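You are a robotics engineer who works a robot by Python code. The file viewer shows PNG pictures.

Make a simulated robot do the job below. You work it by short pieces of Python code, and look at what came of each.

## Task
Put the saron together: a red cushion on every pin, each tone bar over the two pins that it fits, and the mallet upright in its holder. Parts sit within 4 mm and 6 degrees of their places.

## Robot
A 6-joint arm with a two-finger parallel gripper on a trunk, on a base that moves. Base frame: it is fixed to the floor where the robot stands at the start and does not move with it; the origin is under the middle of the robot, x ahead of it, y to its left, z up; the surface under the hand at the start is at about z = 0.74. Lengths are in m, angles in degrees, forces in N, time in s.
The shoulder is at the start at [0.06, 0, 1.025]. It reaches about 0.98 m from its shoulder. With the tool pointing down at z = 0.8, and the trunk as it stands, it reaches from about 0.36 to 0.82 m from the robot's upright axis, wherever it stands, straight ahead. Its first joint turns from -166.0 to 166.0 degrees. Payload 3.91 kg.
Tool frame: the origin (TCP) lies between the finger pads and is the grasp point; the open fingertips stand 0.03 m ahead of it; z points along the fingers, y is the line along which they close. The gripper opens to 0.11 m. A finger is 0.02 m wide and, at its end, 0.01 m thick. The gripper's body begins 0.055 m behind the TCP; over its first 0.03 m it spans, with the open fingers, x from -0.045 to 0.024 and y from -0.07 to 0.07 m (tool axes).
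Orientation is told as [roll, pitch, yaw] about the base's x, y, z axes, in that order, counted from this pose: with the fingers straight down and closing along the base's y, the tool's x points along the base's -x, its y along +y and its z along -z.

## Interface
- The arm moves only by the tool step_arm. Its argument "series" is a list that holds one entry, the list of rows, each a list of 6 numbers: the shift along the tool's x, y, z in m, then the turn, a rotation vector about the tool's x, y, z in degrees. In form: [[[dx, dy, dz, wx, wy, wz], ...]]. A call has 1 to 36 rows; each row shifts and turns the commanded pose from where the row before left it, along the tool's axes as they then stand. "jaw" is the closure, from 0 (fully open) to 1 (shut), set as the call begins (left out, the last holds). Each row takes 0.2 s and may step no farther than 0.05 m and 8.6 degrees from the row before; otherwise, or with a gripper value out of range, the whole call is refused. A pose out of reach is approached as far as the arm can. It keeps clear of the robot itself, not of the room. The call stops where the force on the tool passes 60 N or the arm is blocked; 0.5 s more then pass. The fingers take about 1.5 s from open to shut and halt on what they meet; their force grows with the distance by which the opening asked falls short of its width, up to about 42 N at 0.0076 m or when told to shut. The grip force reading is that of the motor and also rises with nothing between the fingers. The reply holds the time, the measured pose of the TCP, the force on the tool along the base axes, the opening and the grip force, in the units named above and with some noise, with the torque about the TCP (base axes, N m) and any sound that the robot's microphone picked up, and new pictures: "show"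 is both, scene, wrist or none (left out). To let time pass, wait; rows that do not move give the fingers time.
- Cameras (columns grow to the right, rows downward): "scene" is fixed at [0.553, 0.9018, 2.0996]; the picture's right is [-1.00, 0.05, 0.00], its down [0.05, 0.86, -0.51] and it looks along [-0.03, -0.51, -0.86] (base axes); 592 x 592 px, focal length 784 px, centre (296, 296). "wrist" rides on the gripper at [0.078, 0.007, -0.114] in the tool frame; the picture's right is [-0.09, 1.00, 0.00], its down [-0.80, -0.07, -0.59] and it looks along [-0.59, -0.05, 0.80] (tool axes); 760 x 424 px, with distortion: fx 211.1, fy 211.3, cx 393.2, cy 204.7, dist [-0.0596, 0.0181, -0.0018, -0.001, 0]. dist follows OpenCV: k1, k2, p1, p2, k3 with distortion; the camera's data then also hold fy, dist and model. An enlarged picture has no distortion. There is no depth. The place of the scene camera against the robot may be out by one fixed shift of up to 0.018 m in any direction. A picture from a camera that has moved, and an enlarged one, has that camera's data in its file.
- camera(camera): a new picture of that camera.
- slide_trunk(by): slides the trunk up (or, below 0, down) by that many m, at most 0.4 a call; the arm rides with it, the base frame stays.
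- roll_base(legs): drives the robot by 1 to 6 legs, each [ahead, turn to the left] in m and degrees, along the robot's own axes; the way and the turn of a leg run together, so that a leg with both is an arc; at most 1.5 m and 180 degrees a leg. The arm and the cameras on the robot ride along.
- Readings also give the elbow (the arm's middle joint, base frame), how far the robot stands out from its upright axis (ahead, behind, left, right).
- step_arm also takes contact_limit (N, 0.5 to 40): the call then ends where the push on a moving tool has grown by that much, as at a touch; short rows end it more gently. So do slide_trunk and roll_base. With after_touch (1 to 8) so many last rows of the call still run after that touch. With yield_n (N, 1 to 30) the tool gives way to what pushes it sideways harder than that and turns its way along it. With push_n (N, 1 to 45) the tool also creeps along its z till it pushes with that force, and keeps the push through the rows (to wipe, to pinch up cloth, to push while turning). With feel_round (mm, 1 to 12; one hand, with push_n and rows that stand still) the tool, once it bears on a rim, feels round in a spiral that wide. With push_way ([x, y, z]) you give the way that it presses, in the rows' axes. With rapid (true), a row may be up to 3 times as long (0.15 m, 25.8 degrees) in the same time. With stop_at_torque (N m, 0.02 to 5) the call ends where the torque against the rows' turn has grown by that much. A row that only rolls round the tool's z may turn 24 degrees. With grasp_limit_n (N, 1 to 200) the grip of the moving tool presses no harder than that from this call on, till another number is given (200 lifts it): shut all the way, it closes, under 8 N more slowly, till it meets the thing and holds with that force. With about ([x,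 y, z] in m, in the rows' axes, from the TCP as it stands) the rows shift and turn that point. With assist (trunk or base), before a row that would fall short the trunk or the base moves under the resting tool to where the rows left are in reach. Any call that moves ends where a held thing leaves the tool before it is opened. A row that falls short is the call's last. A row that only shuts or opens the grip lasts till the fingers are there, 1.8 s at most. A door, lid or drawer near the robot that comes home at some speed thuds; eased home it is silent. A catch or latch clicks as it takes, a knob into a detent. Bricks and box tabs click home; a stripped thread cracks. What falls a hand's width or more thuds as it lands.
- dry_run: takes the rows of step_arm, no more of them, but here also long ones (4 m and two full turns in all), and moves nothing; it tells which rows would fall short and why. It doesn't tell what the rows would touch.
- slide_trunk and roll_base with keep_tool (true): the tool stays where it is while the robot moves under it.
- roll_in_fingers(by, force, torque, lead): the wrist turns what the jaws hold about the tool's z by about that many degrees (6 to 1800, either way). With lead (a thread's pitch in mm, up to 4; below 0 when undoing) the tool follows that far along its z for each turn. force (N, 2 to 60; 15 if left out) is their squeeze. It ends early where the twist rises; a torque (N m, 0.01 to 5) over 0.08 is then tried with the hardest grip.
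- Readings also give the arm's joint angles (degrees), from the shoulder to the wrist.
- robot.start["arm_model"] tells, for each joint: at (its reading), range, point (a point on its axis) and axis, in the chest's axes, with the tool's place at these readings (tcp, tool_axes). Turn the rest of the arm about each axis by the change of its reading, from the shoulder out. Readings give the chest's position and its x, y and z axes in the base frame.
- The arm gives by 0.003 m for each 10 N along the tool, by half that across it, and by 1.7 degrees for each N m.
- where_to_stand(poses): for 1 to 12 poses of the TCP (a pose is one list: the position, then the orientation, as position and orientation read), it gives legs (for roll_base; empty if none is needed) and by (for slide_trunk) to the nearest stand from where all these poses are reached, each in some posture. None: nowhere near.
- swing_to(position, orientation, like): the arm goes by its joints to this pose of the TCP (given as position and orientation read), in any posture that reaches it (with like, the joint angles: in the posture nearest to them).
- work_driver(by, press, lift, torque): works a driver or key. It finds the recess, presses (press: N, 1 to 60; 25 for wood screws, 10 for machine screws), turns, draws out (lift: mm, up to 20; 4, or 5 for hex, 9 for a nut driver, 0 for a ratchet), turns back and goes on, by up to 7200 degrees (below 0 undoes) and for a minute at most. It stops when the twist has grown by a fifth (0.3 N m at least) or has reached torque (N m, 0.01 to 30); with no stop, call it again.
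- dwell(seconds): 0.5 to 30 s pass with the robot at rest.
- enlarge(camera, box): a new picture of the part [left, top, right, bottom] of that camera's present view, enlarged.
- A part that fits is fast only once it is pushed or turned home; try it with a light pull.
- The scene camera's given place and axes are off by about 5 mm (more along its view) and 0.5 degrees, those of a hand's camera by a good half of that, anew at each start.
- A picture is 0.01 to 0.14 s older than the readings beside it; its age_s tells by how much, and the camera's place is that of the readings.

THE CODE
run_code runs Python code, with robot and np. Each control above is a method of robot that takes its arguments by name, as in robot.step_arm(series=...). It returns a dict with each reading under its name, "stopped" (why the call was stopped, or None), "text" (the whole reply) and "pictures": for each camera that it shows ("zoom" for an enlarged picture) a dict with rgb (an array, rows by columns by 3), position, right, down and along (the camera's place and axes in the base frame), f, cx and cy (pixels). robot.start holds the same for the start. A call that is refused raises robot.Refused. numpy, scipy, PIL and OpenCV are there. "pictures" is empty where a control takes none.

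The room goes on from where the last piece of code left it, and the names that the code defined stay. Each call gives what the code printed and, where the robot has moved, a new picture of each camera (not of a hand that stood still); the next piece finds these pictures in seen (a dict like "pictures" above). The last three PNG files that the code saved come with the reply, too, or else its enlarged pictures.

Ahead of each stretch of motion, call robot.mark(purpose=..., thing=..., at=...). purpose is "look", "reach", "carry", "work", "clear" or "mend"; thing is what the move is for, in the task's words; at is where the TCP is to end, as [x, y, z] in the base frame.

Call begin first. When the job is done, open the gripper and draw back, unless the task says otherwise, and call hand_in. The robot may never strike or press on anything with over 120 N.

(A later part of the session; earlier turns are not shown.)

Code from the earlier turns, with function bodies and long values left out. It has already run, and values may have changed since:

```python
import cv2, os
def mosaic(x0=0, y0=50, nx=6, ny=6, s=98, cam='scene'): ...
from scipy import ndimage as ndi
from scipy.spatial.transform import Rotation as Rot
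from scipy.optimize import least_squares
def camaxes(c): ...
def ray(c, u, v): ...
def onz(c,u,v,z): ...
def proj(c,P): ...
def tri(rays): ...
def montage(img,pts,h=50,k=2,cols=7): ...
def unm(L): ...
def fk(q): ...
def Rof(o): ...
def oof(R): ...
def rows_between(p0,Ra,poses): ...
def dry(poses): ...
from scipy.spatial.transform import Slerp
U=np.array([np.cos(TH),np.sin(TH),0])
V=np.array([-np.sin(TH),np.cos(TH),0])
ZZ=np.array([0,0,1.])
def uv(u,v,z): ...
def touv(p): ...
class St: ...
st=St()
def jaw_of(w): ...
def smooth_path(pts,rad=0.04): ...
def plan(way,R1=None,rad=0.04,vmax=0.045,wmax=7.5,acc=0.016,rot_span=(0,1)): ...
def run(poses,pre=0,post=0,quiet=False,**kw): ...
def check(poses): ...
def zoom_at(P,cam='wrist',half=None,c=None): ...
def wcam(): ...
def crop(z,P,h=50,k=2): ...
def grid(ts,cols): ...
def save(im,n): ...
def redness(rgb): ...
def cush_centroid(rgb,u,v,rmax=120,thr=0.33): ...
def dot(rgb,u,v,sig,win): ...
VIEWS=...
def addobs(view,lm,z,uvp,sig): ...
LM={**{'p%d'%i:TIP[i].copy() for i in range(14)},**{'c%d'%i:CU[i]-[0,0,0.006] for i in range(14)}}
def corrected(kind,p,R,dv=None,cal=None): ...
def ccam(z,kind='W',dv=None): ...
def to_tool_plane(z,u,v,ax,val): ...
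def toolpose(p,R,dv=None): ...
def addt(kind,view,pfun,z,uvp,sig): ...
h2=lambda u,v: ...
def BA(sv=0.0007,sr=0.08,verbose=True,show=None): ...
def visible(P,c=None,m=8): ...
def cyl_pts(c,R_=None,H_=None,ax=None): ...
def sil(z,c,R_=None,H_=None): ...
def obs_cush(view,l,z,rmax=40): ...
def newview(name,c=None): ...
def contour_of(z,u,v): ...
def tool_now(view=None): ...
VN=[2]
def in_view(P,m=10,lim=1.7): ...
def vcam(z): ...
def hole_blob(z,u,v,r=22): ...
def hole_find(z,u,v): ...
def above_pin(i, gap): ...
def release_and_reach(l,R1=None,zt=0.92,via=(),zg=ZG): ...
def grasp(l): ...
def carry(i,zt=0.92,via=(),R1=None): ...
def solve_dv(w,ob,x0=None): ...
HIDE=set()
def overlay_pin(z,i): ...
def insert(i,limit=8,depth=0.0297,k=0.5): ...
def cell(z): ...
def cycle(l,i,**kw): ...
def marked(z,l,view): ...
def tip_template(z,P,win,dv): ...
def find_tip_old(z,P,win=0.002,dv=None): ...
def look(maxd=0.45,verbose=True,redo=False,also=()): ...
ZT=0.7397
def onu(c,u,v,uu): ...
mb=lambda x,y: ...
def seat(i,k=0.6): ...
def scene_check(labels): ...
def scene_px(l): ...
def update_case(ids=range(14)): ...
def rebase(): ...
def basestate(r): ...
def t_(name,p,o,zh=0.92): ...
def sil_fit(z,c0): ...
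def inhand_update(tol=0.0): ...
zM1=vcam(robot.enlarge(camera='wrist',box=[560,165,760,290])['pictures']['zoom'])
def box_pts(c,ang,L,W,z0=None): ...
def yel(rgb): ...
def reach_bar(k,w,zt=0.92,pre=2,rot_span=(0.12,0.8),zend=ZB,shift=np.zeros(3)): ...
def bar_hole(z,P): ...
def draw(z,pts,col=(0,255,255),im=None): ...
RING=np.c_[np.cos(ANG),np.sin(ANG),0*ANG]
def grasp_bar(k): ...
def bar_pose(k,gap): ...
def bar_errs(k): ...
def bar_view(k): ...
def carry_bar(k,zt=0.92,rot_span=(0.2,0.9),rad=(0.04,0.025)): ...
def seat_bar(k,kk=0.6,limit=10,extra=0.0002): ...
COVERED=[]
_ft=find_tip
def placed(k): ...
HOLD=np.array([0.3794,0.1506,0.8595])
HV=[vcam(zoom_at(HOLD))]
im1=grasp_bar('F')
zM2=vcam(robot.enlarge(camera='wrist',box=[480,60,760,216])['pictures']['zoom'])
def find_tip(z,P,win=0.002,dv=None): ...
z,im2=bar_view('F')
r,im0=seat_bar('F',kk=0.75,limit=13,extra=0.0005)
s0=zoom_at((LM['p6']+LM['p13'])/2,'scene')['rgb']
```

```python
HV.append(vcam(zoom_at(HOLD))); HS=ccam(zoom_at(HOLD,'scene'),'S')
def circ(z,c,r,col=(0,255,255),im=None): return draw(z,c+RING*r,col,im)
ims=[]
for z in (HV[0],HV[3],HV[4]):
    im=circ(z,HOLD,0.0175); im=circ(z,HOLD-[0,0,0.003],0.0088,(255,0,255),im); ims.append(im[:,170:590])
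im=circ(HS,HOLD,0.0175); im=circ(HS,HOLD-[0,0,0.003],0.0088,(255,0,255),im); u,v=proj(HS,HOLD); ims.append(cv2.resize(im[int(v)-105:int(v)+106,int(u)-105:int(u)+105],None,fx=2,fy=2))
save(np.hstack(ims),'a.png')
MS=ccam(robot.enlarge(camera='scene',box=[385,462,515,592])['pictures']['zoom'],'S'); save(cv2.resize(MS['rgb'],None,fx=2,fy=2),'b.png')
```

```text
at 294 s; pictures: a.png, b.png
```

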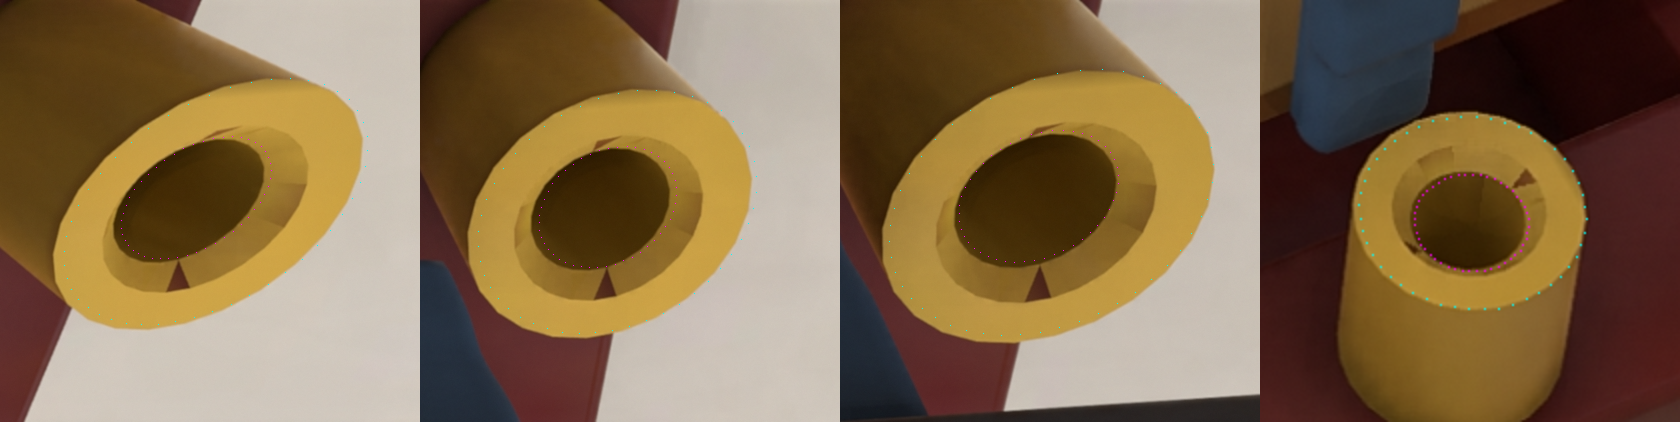

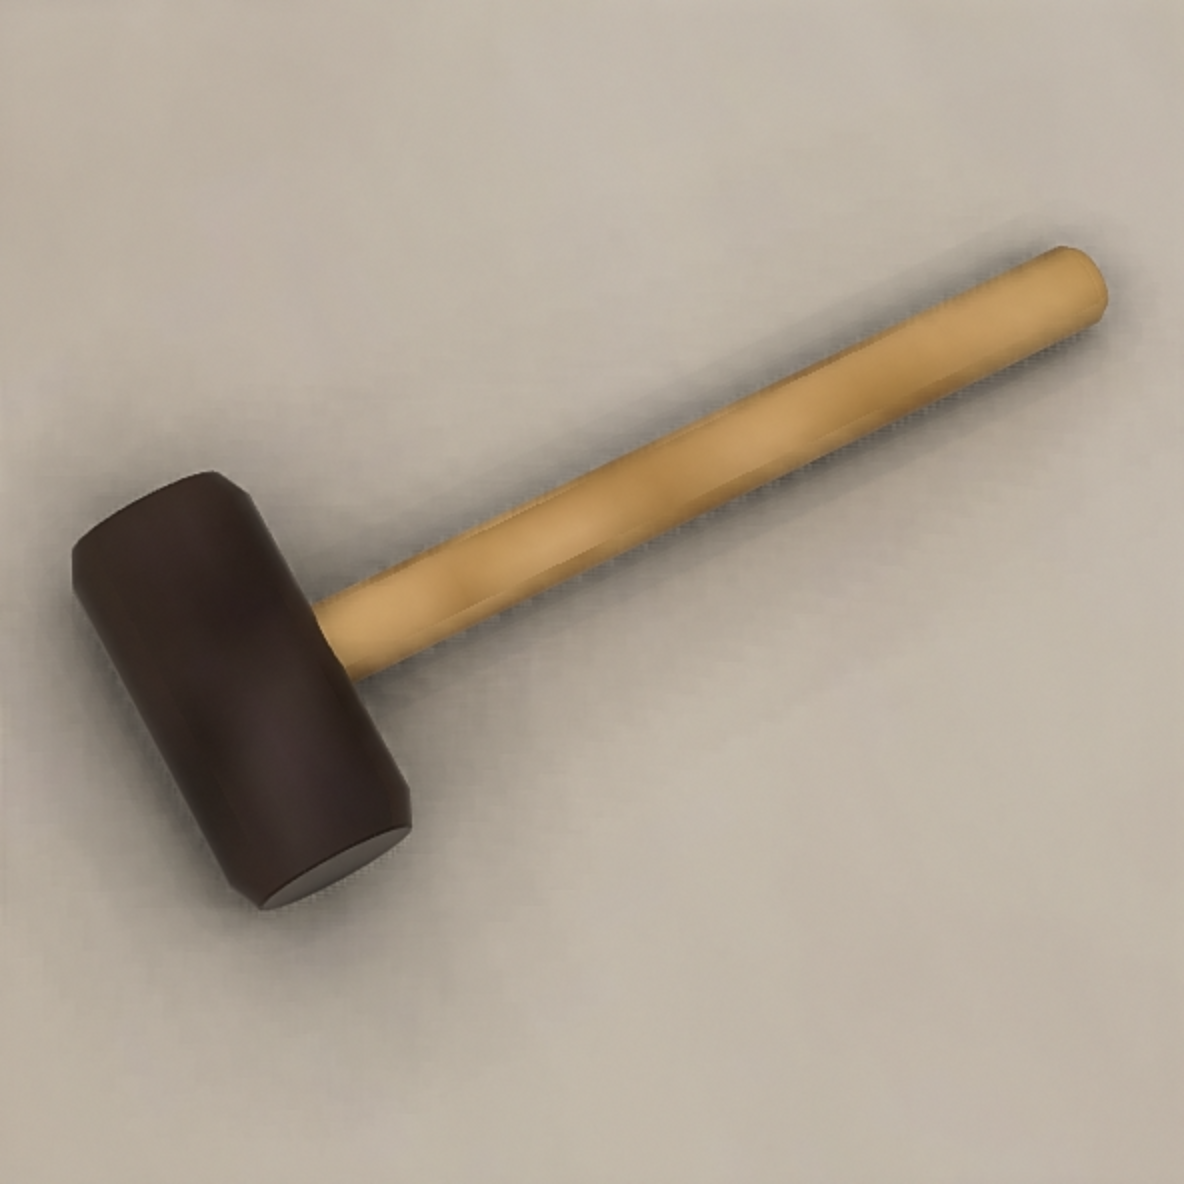

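```python
def bore_pts(z):
    u,v=proj(z,HOLD-[0,0,0.003]); g=ndi.gaussian_filter(z['rgb'][...,0].astype(float),0.8)
    top=np.percentile(g[int(v)-45:int(v)+45,int(u)-45:int(u)+45],2); ring=np.median([g[int(p[1]),int(p[0])] for p in proj(z,HOLD+RING*0.015)])
    m=g<ring*0.58; lab,n=ndi.label(ndi.binary_opening(m,iterations=3)); m=ndi.binary_fill_holes(lab==lab[int(v),int(u)])
    return max(cv2.findContours(m.astype(np.uint8),cv2.RETR_EXTERNAL,cv2.CHAIN_APPROX_NONE)[0],key=len)[:,0][::4]
D=[(z,[ray(z,*p) for p in bore_pts(z)]) for z in HV+[HS]]
def rs(x,Ds=D): return np.concatenate([[(np.linalg.norm((o+d*(x[2]-o[2])/d[2])[:2]-x[:2])-x[3])/0.0002 for o,d in R_] for z,R_ in Ds])
s=least_squares(rs,[*HOLD[:2],0.8565,0.009],x_scale=0.001,loss='cauchy'); print('bore',s.x,np.median(np.abs(s.fun))*0.2)
for dd in D:
    s2=least_squares(lambda x:rs([x[0],x[1],s.x[2],x[2]],[dd]),[*s.x[:2],0.009],x_scale=0.001,loss='cauchy'); print(s2.x*1e3)
BORE=s.x.copy(); print(touv(BORE[:3]))
def handle_pts(z,thr=0.24):
    m=ndi.gaussian_filter(yel(z['rgb']),0.7)>thr; m&=ndi.gaussian_filter(z['rgb'][...,0].astype(float),0.7)>75
    return m
def edge_rays(z,A,B,r,t0=0.1,t1=0.9,n=30):
    # sample the two side edges of a cylinder A-B by the colour step across them
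    Y=ndi.gaussian_filter(yel(z['rgb']),0.7); out=[]; px=[]
    for t in np.linspace(t0,t1,n):
        P=A+(B-A)*t; nrm=np.cross(B-A,P-z['position']); nrm/=np.linalg.norm(nrm)
        for sg in (1,-1):
            ss=np.linspace(r-0.005,r+0.005,80); q=proj(z,P+np.outer(ss*sg,nrm))
            if q.min()<2 or q[:,0].max()>Y.shape[1]-3 or q[:,1].max()>Y.shape[0]-3: continue
            pr=ndi.map_coordinates(Y,[q[:,1],q[:,0]],order=1); d=-np.gradient(pr); k=d.argmax()
            if pr[:10].mean()-pr[-10:].mean()<0.12: continue
            out.append(ray(z,*q[k])); px.append(q[k])
    return out,np.array(px)
def fit_axis(rays,A,B,r):
    ax=(B-A)/np.linalg.norm(B-A); e1=np.cross(ax,[0.3,0.2,1] if abs(ax[2])<0.7 else [1,0,0]); e1/=np.linalg.norm(e1); e2=np.cross(ax,e1)
    O=np.array([o for o,d in rays]); Dd=np.array([d for o,d in rays])
    def ends(x): return A+x[0]*e1+x[1]*e2,B+x[2]*e1+x[3]*e2
    def rs(x):
        a,b=ends(x); n=np.cross(Dd,b-a); n/=np.linalg.norm(n,axis=1)[:,None]; return (np.abs(((O-a)*n).sum(1))-x[4])/0.0002
    s=least_squares(rs,[0,0,0,0,r],x_scale=0.001,loss='cauchy'); return (*ends(s.x),s.x[4],np.median(np.abs(s.fun))*0.2)
A=onz(MS,*h2(335,642),ZT+0.019); B=onz(MS,*h2(1095,278),ZT+0.008)
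for it in range(2):
    rays=sum([edge_rays(z,A,B,0.008)[0] for z in (MS,zM1,zM2)],[]); A,B,rh,e=fit_axis(rays,A,B,0.008); print(touv(A),touv(B),rh,e,len(rays))
ax=(B-A)/np.linalg.norm(B-A)
END=tri([ray(MS,*h2(1097,277)),(A,ax)])[0]; HC=tri([ray(MS,*h2(242,690)),(A,ax)])[0]
print('end',touv(END),'head centre',touv(HC),'len',np.linalg.norm(END-HC),'yaw',np.degrees(np.arctan2(-ax[1],-ax[0])),'tilt',np.degrees(np.arcsin(ax[2])))
print('head dia',np.linalg.norm(onz(MS,*h2(150,735),HC[2])-onz(MS,*h2(333,647),HC[2])),'head len',np.linalg.norm(onz(MS,*h2(146,513),HC[2])-onz(MS,*h2(337,868),HC[2])))
```

```text
bore [0.3801 0.1502 0.8566 0.0088] 0.17290045645385663
[380.0652 149.9524   8.8137]
[380.1993 150.3933   8.8086]
[380.1389 150.3006   8.7281]
[379.9764 149.7928   8.8327]
[380.0666 150.5613   8.8993]
[380.1028 150.3429   8.6594]
[ 0.4087 -0.0017  0.8566]
[0.5156 0.4192 0.7572] [0.3454 0.4187 0.7467] 0.0077380761334523845 0.08872835718266858 117
[0.5156 0.4192 0.7572] [0.3454 0.4187 0.7468] 0.007755841004726282 0.062404223939222486 119
end [0.3445 0.4189 0.7467] head centre [0.5355 0.4194 0.7584] len 0.19131627392361356 yaw 21.969666286678862 tilt -3.4886185138262444
head dia 0.03877121286518917 head len 0.0719391187196333
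at 294 s; pictures: none, as the robot has not moved
```

```python
dz=0.0006; A_=A+[0,0,dz]; END_=END+[0,0,dz]; HC_=HC+[0,0,dz]; ax=(END_-HC_)/np.linalg.norm(END_-HC_)
GP=HC_+ax*0.040; RG=Rof([0,0,21.97]); TG=GP+np.array([0,0,0.018])
axT=RG.T@ax; endT=RG.T@(END_-TG); print(TG,axT,endT)
HTOP=np.array([BORE[0],BORE[1],0.8595])
def mallet_pose(psi,gap,axT,endT):
    # tool orientation with handle straight down and fingers pointing at table-relative heading psi
    a=axT/np.linalg.norm(axT); zt=np.array([0,0,1.]); zp=zt-a*(zt@a); zp/=np.linalg.norm(zp); Bt=np.c_[a,np.cross(zp,a),zp]
    w=U*np.cos(np.radians(psi))+V*np.sin(np.radians(psi)); Bw=np.c_[-ZZ,np.cross(w,-ZZ),w]; R=Bw@Bt.T
    return HTOP+ZZ*gap-R@endT,R
def ik(p,R,q0):
    ch=np.array(st.last['chest position']); C=np.array(st.last['chest axes']).T; idx=[0,1,3,4,5,6]
    def rs(x):
        q=np.zeros(7); q[idx]=x; T=fk(q)[0]; return np.r_[(ch+C@T[:3,3]-p)*1000,Rot.from_matrix(R.T@C@T[:3,:3]).as_rotvec(degrees=True)*3]
    s=least_squares(rs,np.array(q0)[idx]); q=np.zeros(7); q[idx]=s.x; return q,np.abs(s.fun).max()
def swing(p0,R0_,p1,R1,n=8):
    sl=Slerp([0,1],Rot.from_matrix([R0_,R1])); return [(p0+(p1-p0)*np.array([t,t,min(1,t*1.5)]),sl(t).as_matrix()) for t in np.linspace(0,1,n+1)[1:]]
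for psi in (-30,-45,-60):
    ph,Rh=mallet_pose(psi,0.012,axT,endT)
    seq=[(np.r_[st.p[:2],0.92],st.R),(np.r_[TG[:2],0.92],RG),(TG,RG),(TG+[0,0,0.06],RG)]+swing(TG+[0,0,0.06],RG,ph,Rh)+[(ph-[0,0,0.052],Rh),(ph-[0,0,0.08],Rh),(ph-[0,0,0.052],Rh),(ph-[0,0,0.052]-Rh[:,2]*0.05,Rh)]
    print(psi,check(seq)[:400]); q=st.last['joint angles']
    for p,R in seq:
        q,e=ik(p,R,q); print('   ',np.round(q),round(e,1),np.round(touv(p),3),'end',np.round(touv(p+R@endT),3)) if psi==-45 else None
```

```text
[0.3044 0.5734 0.7745] [0.9981 0.0003 0.0609] [0.151  0.     0.0272]
-30 would fall short: row 12, 13, 14, 15, 16 (row 12: joint 6 at its end (1 is at the shoulder); short by 0.008 m and 2.0 degrees; another posture of the arm reaches the last pose; with assist the robot looks for a place from which the rows are in reach)
-45 would fall short: row 13, 14, 15 (row 13: joint 6 at its end (1 is at the shoulder); short by 0.01 m and 0.0 degrees; another posture of the arm reaches the last pose; with assist the robot looks for a place from which the rows are in reach)
    [-44.  22.   0. 138.  -0.  20.  22.] 0.0 [ 0.408 -0.069  0.92 ] end [ 0.257 -0.07   0.893]
    [-78.  67.   0.  43.  -0.  69.  56.] 0.0 [0.496 0.419 0.92 ] end [0.345 0.419 0.893]
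    [-78.  81.   0.  38.  -0.  61.  56.] 0.0 [0.496 0.419 0.775] end [0.345 0.419 0.747]
    [-78.  75.   0.  42.  -0.  63.  56.] 0.0 [0.496 0.419 0.835] end [0.345 0.419 0.807]
    [-80.  61.   0.  65. -14.  53.  71.] 0.0 [0.483 0.368 0.87 ] end [0.34  0.377 0.816]
    [-82.  52.   0.  80. -29.  50.  89.] 0.0 [0.471 0.317 0.906] end [0.34  0.331 0.826]
    [-84.  45.   0.  92. -43.  53. 106.] 0.0 [0.458 0.266 0.941] end [0.345 0.283 0.839]
    [-85.  39.   0. 101. -54.  59. 120.] 0.0 [0.446 0.215 0.977] end [0.354 0.232 0.855]
    [-87.  35.   0. 110. -61.  67. 131.] 0.0 [0.433 0.164 1.012] end [0.366 0.178 0.875]
    [-88.  34.   0. 117. -66.  75. 143.] 0.0 [0.421 0.113 1.024] end [0.38  0.121 0.876]
    [-88.  36.   0. 124. -69.  83. 156.] 0.0 [0.408 0.062 1.024] end [0.394 0.061 0.871]
    [-86.  39.   0. 129. -70.  91. 169.] 0.0 [0.396 0.011 1.024] end [ 0.409 -0.002  0.871]
    [-86.  47.   0. 127. -70.  89. 174.] 0.0 [0.396 0.011 0.972] end [ 0.409 -0.002  0.819]
    [-86.  51.   0. 126. -70.  88. 177.] 0.0 [0.396 0.011 0.944] end [ 0.409 -0.002  0.792]
    [-86.  47.   0. 127. -70.  89. 174.] 0.0 [0.396 0.011 0.972] end [ 0.409 -0.002  0.819]
    [-93.  47.   0. 124. -63.  91. 172.] 0.0 [0.361 0.046 0.975] end [0.373 0.034 0.823]
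-60 every row is in reach
at 294 s; pictures: scene, wrist
```

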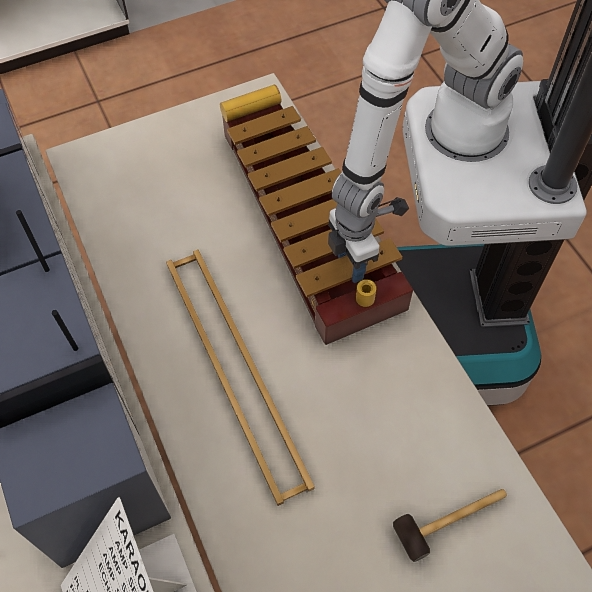

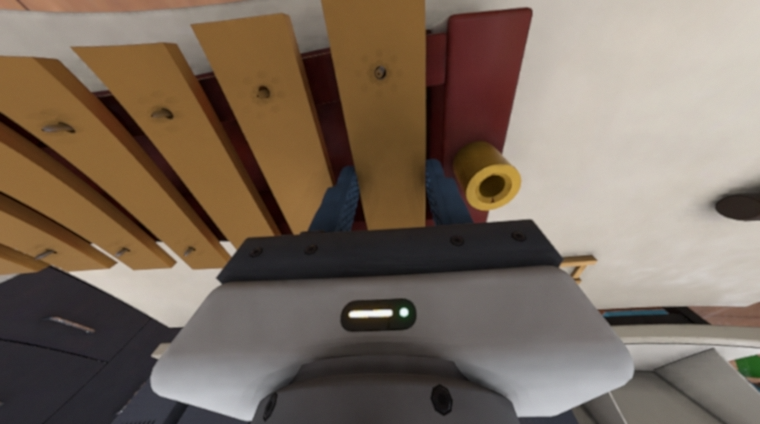

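```python
def mallet_seq(psi,thg,show=False):
    RG=Rof([0,thg,21.97]); TG=GP-RG@np.array([0,0,0.018]); axT=RG.T@ax; endT=RG.T@(END_-TG)
    ph,Rh=mallet_pose(psi,0.012,axT,endT)
    seq=[(np.r_[st.p[:2],0.92],st.R),(np.r_[TG[:2],0.88],RG),(TG,RG),(TG+[0,0,0.06],RG)]+swing(TG+[0,0,0.06],RG,ph,Rh)+[(ph-[0,0,0.052],Rh),(ph-[0,0,0.08],Rh),(ph-[0,0,0.052],Rh),(ph-[0,0,0.052]-Rh[:,2]*0.06,Rh)]
    q=st.last['joint angles']; Q=[]
    for p,R in seq: q,e=ik(p,R,q); Q.append(q)
    Q=np.array(Q); print(psi,thg,check(seq)[:90],'| elbow min %.0f j6 max %.0f j7 max %.0f'%(Q[:,3].min(),Q[:,5].max(),Q[:,6].max()),np.round(Q[-4]))
for psi,thg in [(-60,0),(-70,0),(-80,0),(-90,0),(-90,4),(-70,4)]: mallet_seq(psi,thg)
```

```text
-60 0 every row is in reach | elbow min 38 j6 max 97 j7 max 171 [-83.  49.   0. 118. -58.  93. 169.]
-70 0 every row is in reach | elbow min 38 j6 max 102 j7 max 169 [-80.  50.   0. 112. -52.  97. 167.]
-80 0 every row is in reach | elbow min 38 j6 max 107 j7 max 167 [-77.  52.   0. 107. -45. 101. 165.]
-90 0 every row is in reach | elbow min 38 j6 max 112 j7 max 166 [-74.  54.   0. 102. -39. 106. 165.]
-90 4 every row is in reach | elbow min 31 j6 max 109 j7 max 166 [-74.  52.   0. 103. -38. 103. 165.]
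-70 4 every row is in reach | elbow min 31 j6 max 99 j7 max 168 [-80.  48.   0. 113. -51.  94. 166.]
at 294 s; pictures: scene, wrist
```

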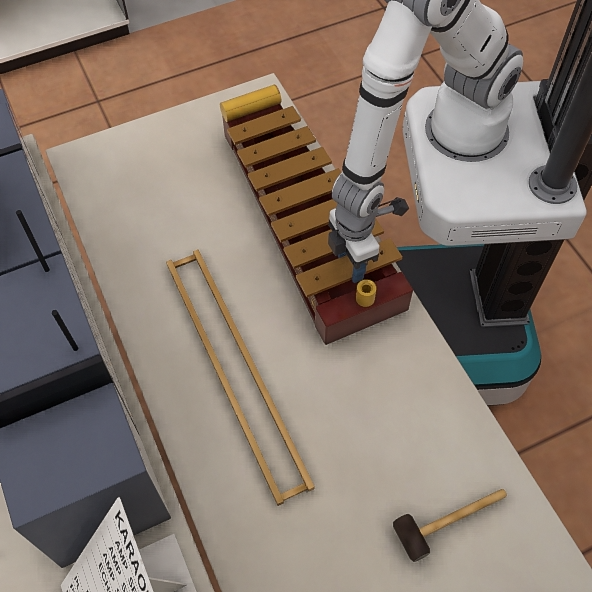

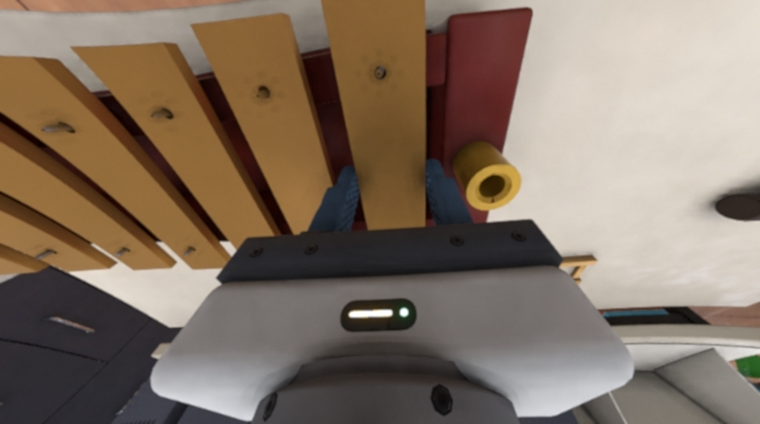

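```python
FF=np.array([-0.002,-0.0008,0.0035])
RG=Rof([0,3,21.97-0.2]); TG=GP-RG@np.array([0,0,0.018])
robot.mark(purpose='reach',thing='mallet',at=list(map(float,TG)))
tgt=TG-FF
ps=plan([[*st.p[:2],0.925],np.r_[(st.p*0.55+tgt*0.45)[:2],0.92],[*tgt[:2],0.87],tgt],RG,rad=[0.025,0.08,0.05],acc=0.013,rot_span=(0.2,0.85)); t=check(ps); assert t.startswith('every'),t
r=run(ps,pre=2,jaw=jaw_of(0.057)); look(); print('grasp point in tool',st.tR.T@(GP-st.tp)*1e3,oof(st.tR))
assert np.abs(st.tR.T@(GP-st.tp)-[0,0,0.018]).max()<0.004
r=run([],pre=1,jaw=1.0,grasp_limit_n=40); look(); print('grasp point in tool',st.tR.T@(GP-st.tp)*1e3,oof(st.tR))
zW=vcam(robot.enlarge(camera='wrist',box=[200,5,600,227])['pictures']['zoom']); zS=ccam(robot.enlarge(camera='scene',box=[385,462,515,592])['pictures']['zoom'],'S')
def cyl_draw(z,A,B,r,im=None):
    pts=[]
    for t in np.linspace(0,1,40):
        P=A+(B-A)*t; n=np.cross(B-A,P-z['position']); n/=np.linalg.norm(n); pts+= [P+n*r,P-n*r]
    return draw(z,np.array(pts),im=im)
save(cv2.resize(cyl_draw(zW,HC_+ax*0.02,END_,0.0078),None,fx=2,fy=2),'a.png'); save(cv2.resize(cyl_draw(zS,HC_+ax*0.02,END_,0.0078),None,fx=2,fy=2),'b.png')
```

```text
t 298.4 cmd [0.3073 0.5745 0.771 ] pos [0.3054, 0.5736, 0.7737] ori [0.2, 3.0, 22.1] F [0.1, 0.1, -0.6] w 0.0566 gf 0.1 stop None
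w79 n 0 bad [] rms -1.00 dv [0. 0. 0.] [0. 0. 0.] off [-2.  -0.7  2.1]
grasp point in tool [ 0.0981 -0.1088 16.5971] [ 0.2408  3.0373 21.8897]
t 299.8 cmd [0.3073 0.5745 0.771 ] pos [0.304, 0.5733, 0.7758] ori [0.3, 3.0, 22.1] F [1.1, -1.2, 2.1] w 0.0146 gf 42.4 stop None
w80 n 0 bad [] rms -1.00 dv [0. 0. 0.] [0. 0. 0.] off [-2.6 -1.6  4.6]
grasp point in tool [-0.9284  0.4291 19.0761] [ 0.3216  3.0087 21.9383]
at 300 s; pictures: scene, wrist, a.png, b.png
```

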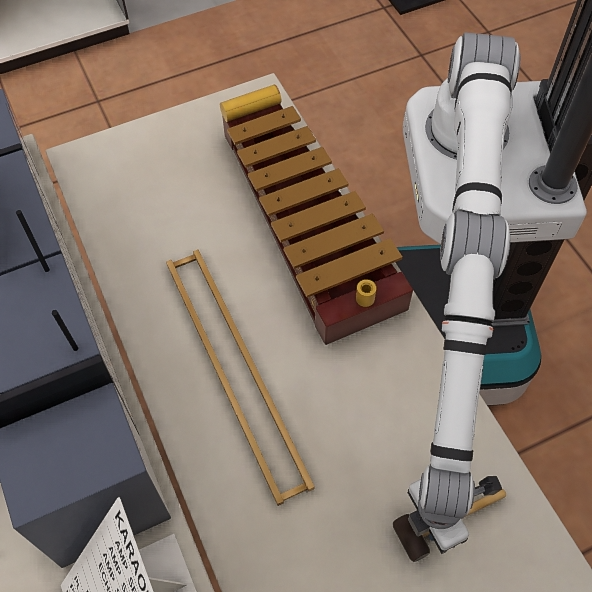

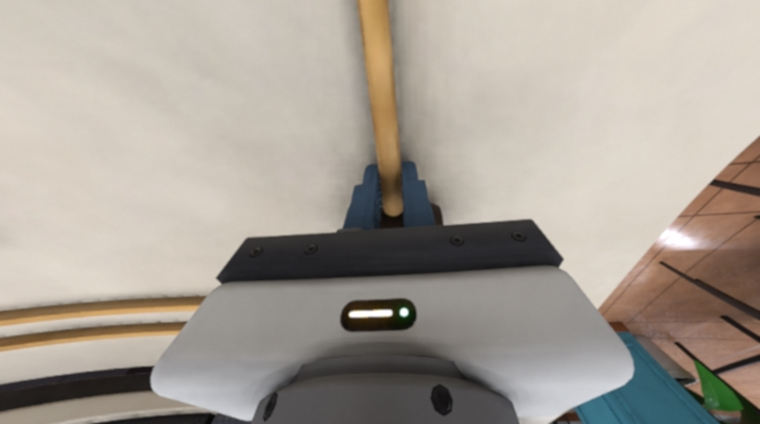

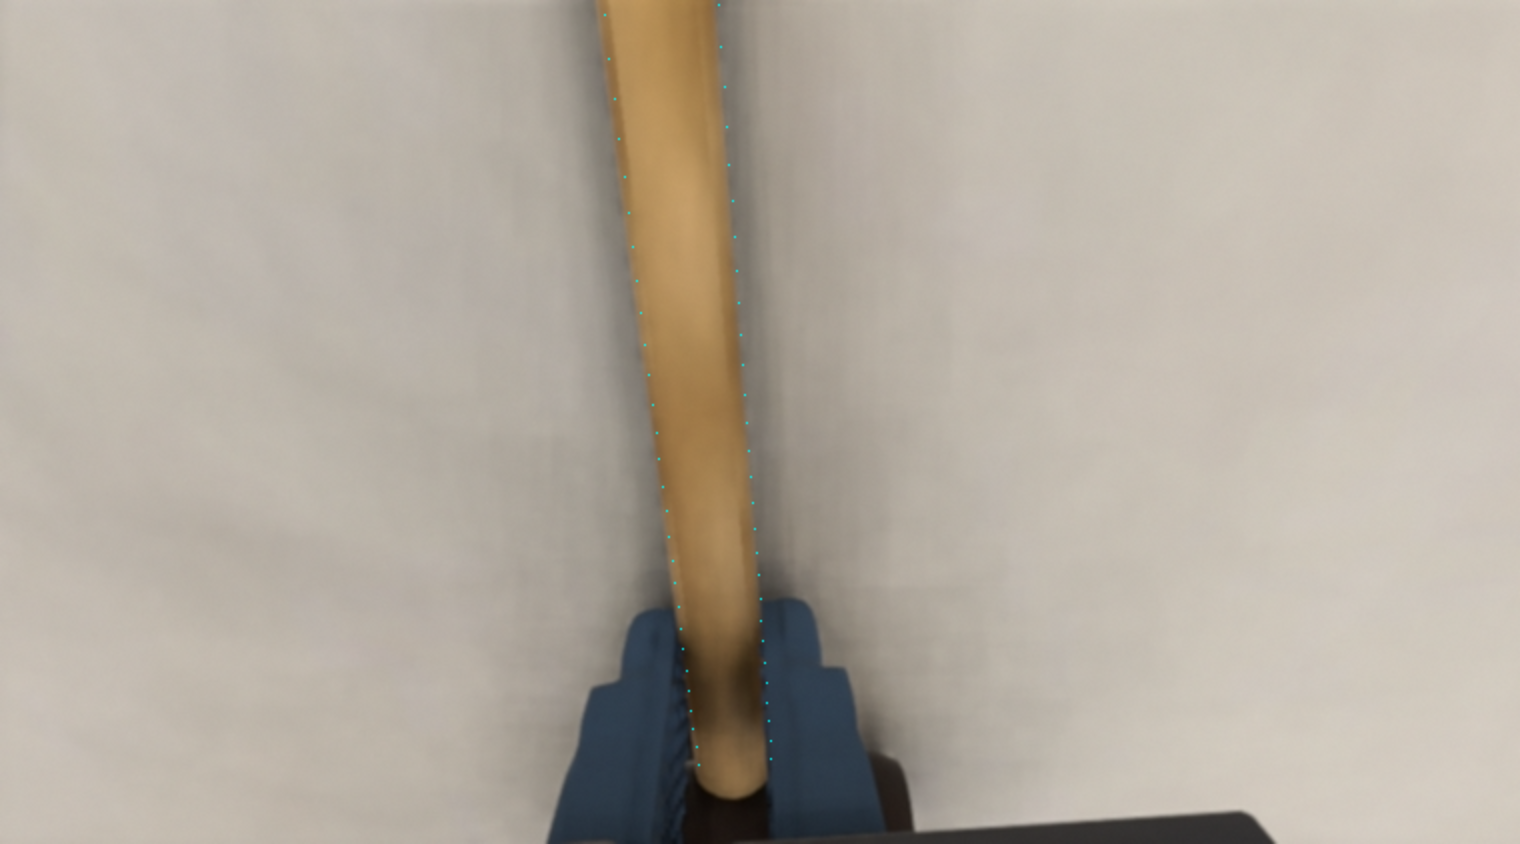

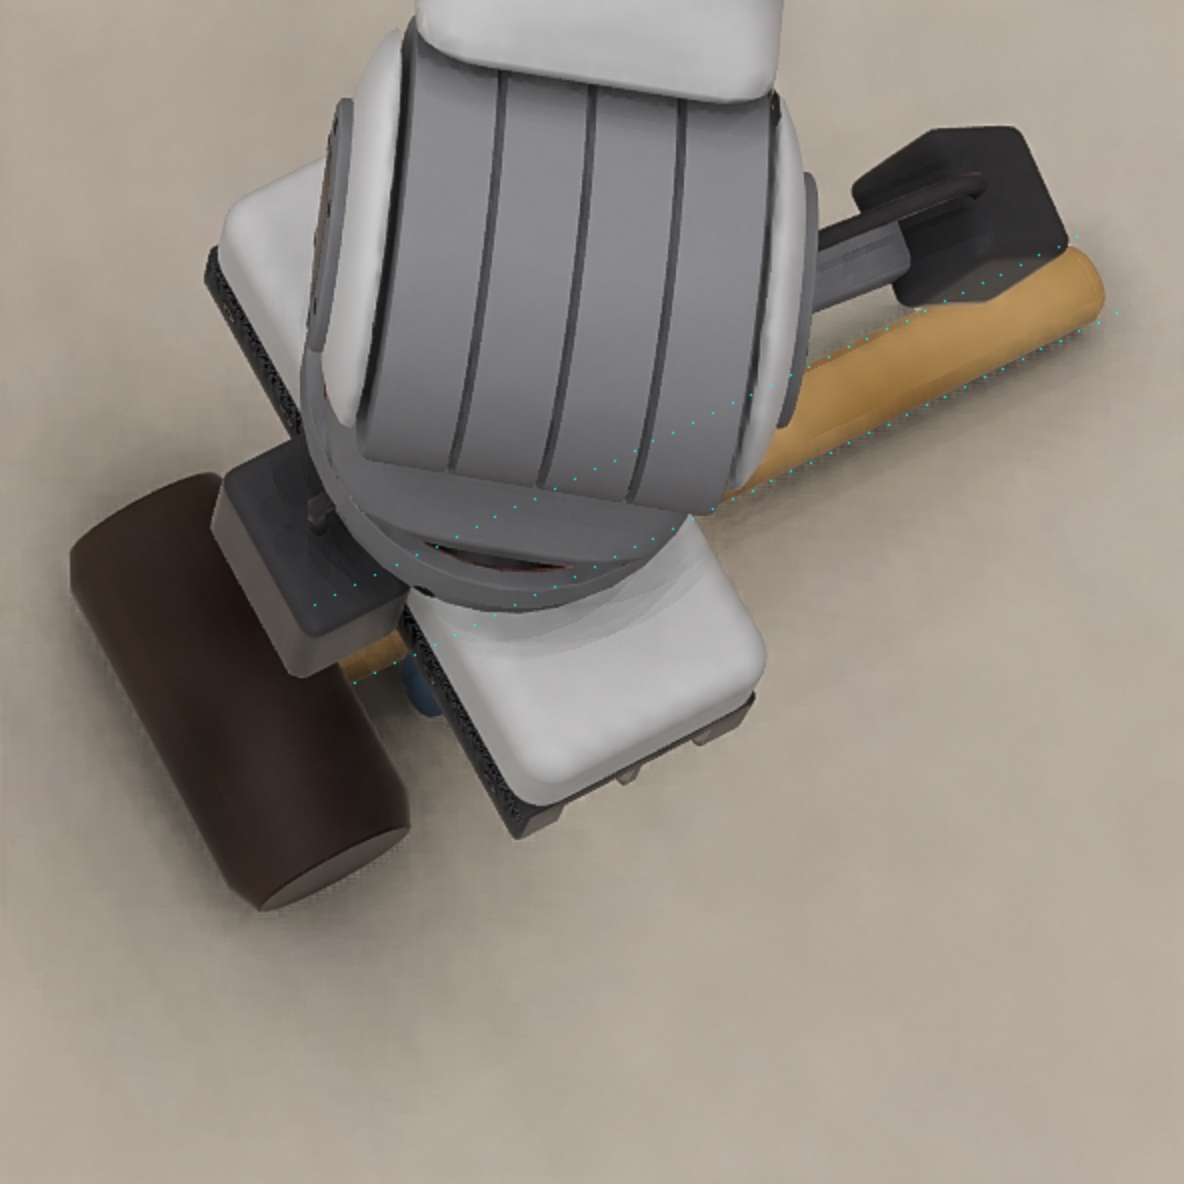

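```python
tp=(tool_now('w79')[0]+st.tp)/2; tR=st.tR
def to_tool_rays(rays,tp,tR): return [(tR.T@(o-tp),tR.T@d) for o,d in rays]
gT=tR.T@(GP-tp); axT=tR.T@ax; print(gT,axT)
rays,_=edge_rays(zW,GP+ax*0.015,GP+ax*0.09,0.0078,0,1,30); rT=to_tool_rays(rays,st.tp,st.tR)
def fit_y(rT,gT,axT):
    O=np.array([o for o,d in rT]); Dd=np.array([d for o,d in rT])
    def rs(x):
        a=gT+[0,x[0],0]; b=axT+[0,x[1]*10,0]; n=np.cross(Dd,b); n/=np.linalg.norm(n,axis=1)[:,None]; return (np.abs(((O-a)*n).sum(1))-x[2])/0.0002
    s=least_squares(rs,[0,0,0.0078],x_scale=0.001,loss='cauchy'); b=axT+[0,s.x[1]*10,0]; print('fit',s.x*1e3,np.median(np.abs(s.fun))*0.2,len(O)); return gT+[0,s.x[0],0],b/np.linalg.norm(b)
gT,axT=fit_y(rT,gT,axT); endT=gT+axT*(np.linalg.norm(END_-GP)-0.0008); print(gT,axT,endT)
ph,Rh=mallet_pose(-90,0.012,axT,endT); FF=np.array([-0.0015,-0.001,0.0035]); tgt=ph-FF
robot.mark(purpose='carry',thing='mallet',at=list(map(float,ph-[0,0,0.052])))
ps=plan([st.p+[0,0,0.07],np.r_[(st.p*0.45+tgt*0.55)[:2],1.03],tgt+[0,0,0.03],tgt],Rh,rad=[0.05,0.12,0.025],acc=0.011,vmax=0.034,wmax=7,rot_span=(0.07,0.86))
print(len(ps),check(ps)); q=st.last['joint angles']
for p,R in ps:
    q,e=ik(p+FF,R,q); print(np.round(q),np.round(touv(p),3),'end',np.round(touv(p+FF+R@endT),3))
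```

```text
[-0.0004  0.0001  0.0178] [ 0.9936 -0.0009  0.1132]
fit [-0.0902 -0.213   7.7505] 0.07628814868181327 60
[-0.0004  0.0001  0.0178] [ 0.9936 -0.003   0.1132] [ 0.1491 -0.0004  0.0349]
25 every row is in reach
[-77.  83.   0.  33.   3.  65.  55.] [0.499 0.419 0.776] end [0.346 0.419 0.752]
[-77.  81.   0.  35.   3.  66.  55.] [0.499 0.419 0.789] end [0.346 0.419 0.765]
[-77.  78.   0.  38.   3.  66.  55.] [0.498 0.418 0.81 ] end [0.346 0.417 0.787]
[-78.  75.   0.  41.  -3.  67.  62.] [0.497 0.411 0.834] end [0.347 0.419 0.801]
[-79.  71.   0.  45.  -8.  68.  70.] [0.494 0.398 0.856] end [0.348 0.413 0.812]
[-80.  68.   0.  50. -13.  69.  77.] [0.49  0.381 0.874] end [0.349 0.403 0.819]
[-81.  65.   0.  55. -18.  71.  84.] [0.486 0.362 0.89 ] end [0.351 0.389 0.824]
[-82.  63.   0.  58. -22.  73.  91.] [0.482 0.343 0.906] end [0.354 0.374 0.83 ]
[-82.  60.   0.  61. -26.  76.  97.] [0.478 0.324 0.922] end [0.358 0.358 0.835]
[-83.  59.   0.  64. -29.  80. 102.] [0.474 0.305 0.939] end [0.362 0.341 0.842]
[-83.  57.   0.  66. -32.  84. 108.] [0.469 0.286 0.955] end [0.368 0.323 0.848]
[-83.  56.   0.  68. -34.  88. 113.] [0.465 0.266 0.97 ] end [0.374 0.302 0.855]
[-83.  55.   0.  71. -36.  92. 118.] [0.461 0.246 0.985] end [0.38  0.28  0.862]
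[-83.  53.   0.  73. -37.  96. 122.] [0.456 0.225 0.998] end [0.387 0.255 0.868]
[-83.  52.   0.  76. -39. 100. 127.] [0.451 0.203 1.01 ] end [0.393 0.229 0.874]
[-82.  51.   0.  79. -39. 103. 132.] [0.446 0.181 1.021] end [0.399 0.201 0.879]
[-81.  50.   0.  82. -40. 106. 137.] [0.441 0.158 1.029] end [0.405 0.17  0.884]
[-80.  50.   0.  85. -40. 109. 143.] [0.436 0.134 1.036] end [0.41  0.139 0.888]
[-79.  49.   0.  88. -40. 111. 149.] [0.431 0.109 1.04 ] end [0.415 0.105 0.891]
[-77.  49.   0.  92. -39. 114. 154.] [0.425 0.085 1.043] end [0.42  0.071 0.893]
[-76.  47.   0.  96. -39. 113. 158.] [0.42  0.06  1.045] end [0.418 0.042 0.897]
[-75.  45.   0. 101. -39. 111. 159.] [0.415 0.036 1.048] end [0.413 0.018 0.899]
[-74.  45.   0. 104. -39. 108. 161.] [0.411 0.019 1.038] end [0.409 0.001 0.889]
[-74.  46.   0. 104. -39. 107. 162.] [0.41  0.016 1.025] end [ 0.409 -0.002  0.876]
[-74.  46.   0. 104. -39. 107. 162.] [0.41  0.016 1.02 ] end [ 0.409 -0.002  0.872]
at 300 s; pictures: scene, wrist
```

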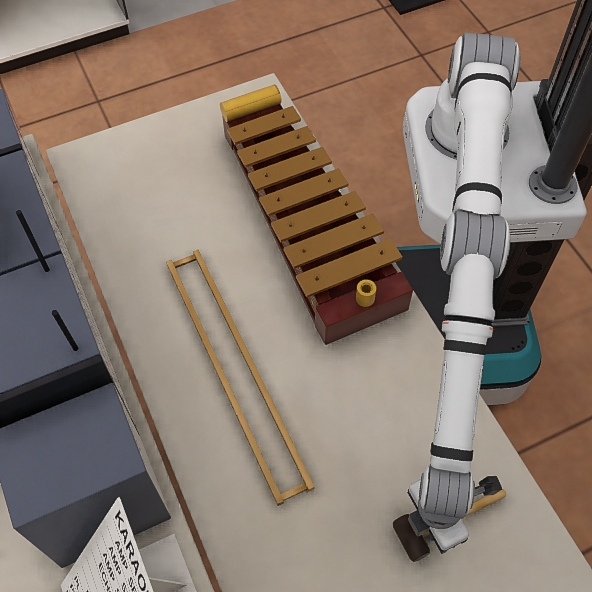

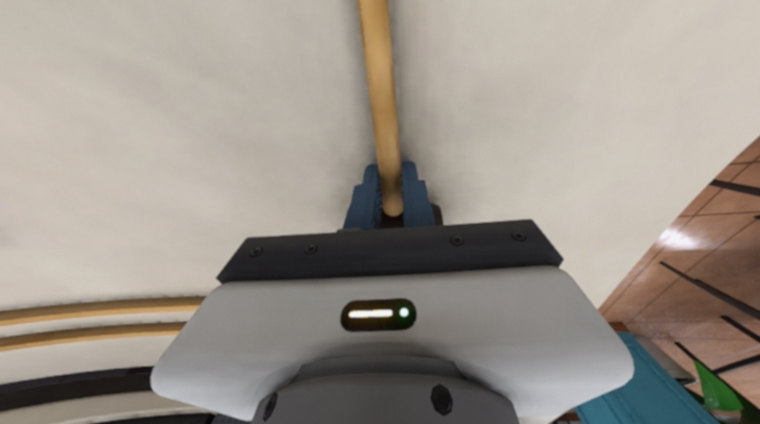

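```python
ps=plan([st.p+[0,0,0.07],np.r_[(st.p*0.45+tgt*0.55)[:2],1.02],tgt+[0,0,0.026],tgt],Rh,rad=[0.05,0.12,0.025],acc=0.011,vmax=0.034,wmax=7,rot_span=(0.07,0.94))
t=check(ps); assert t.startswith('every'),t
q=st.last['joint angles']; Q=[]
for p,R in ps: q,e=ik(p+FF,R,q); Q.append(q)
E=np.array([touv(p+FF+R@endT) for p,R in ps]); print(np.max(Q,0),E[-7:]); assert np.max(Q,0)[5]<112.5
r=run(ps,post=1); wcam(); VN[0]+=1; st.view='w%d'%VN[0]; newview(st.view); VIEWS[st.view]['dv']=np.zeros(6); st.tp,st.tR=tool_now(st.view); st.off=st.tp-st.p
print(r['text'])
def mallet_state():
    e=st.tp+st.tR@endT; a=st.tR@axT; print('end - holder (u,v,z)',np.round(touv(e-HTOP)*1e3,1),'axis tilt (u,v) deg',np.round(np.degrees(touv(a)[:2]),2),'off',np.round(st.off*1e3,1)); return e,a
e,a=mallet_state()
zS=ccam(zoom_at(e+[0,0,0.06],'scene'),'S'); zW2=vcam(robot.enlarge(camera='wrist',box=[200,5,600,227])['pictures']['zoom'])
save(cv2.resize(cyl_draw(zS,e-a*0.17,e,0.0078),None,fx=2,fy=2),'b.png'); save(cv2.resize(cyl_draw(zW2,e-a*0.17,e,0.0078),None,fx=2,fy=2),'a.png')
```

```text
[-73.7912  82.7856   0.     104.2394   2.7174 109.632  161.944 ] [[ 0.3985  0.1339  0.885 ]
 [ 0.4033  0.0994  0.8868]
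 [ 0.4076  0.0641  0.8895]
 [ 0.4113  0.028   0.8934]
 [ 0.4098  0.0033  0.8897]
 [ 0.4087 -0.0016  0.8768]
 [ 0.4087 -0.0017  0.8715]]
t 304.8 cmd [0.375  0.1677 1.0201] pos [0.3745, 0.1667, 1.0246] ori [1.8, -83.6, -69.5] F [-0.2, 0.1, -1.2] w 0.0146 gf 42.3 stop None
time: 304.8
position: [0.3745, 0.1667, 1.0246]
orientation: [1.8, -83.6, -69.5]
force: [-0.2, 0.1, -1.2]
ft_torque: [0.02, 0.04, 0.0]
width: 0.0146
grasp_force: 42.3
joint angles: [-74.0, 46.4, 0.0, 104.4, -39.4, 106.6, 162.0]
elbow: [0.2348, 0.1486, 1.3519]
joints allow a turn about the tool's z of: [10.0, -330.0]
trunk travel left (down, up): [-0.528, 0.082]
robot x, y, heading: [0.0936, -0.1535, 0.5]
stands out: [0.314, 0.26, 0.565, 0.263]
chest position: [0.0943, -0.1552, 1.1017]
chest axes: [[1.0, 0.0087, -0.0001], [-0.0087, 1.0, -0.0002], [0.0001, 0.0002, 1.0]]
stops so far: 1
end - holder (u,v,z) [-0.8 -0.5 11.9] axis tilt (u,v) deg [ 0.26 -0.08] off [-2.9 -1.9  3.4]
at 305 s; pictures: scene, wrist, b.png, a.png
```

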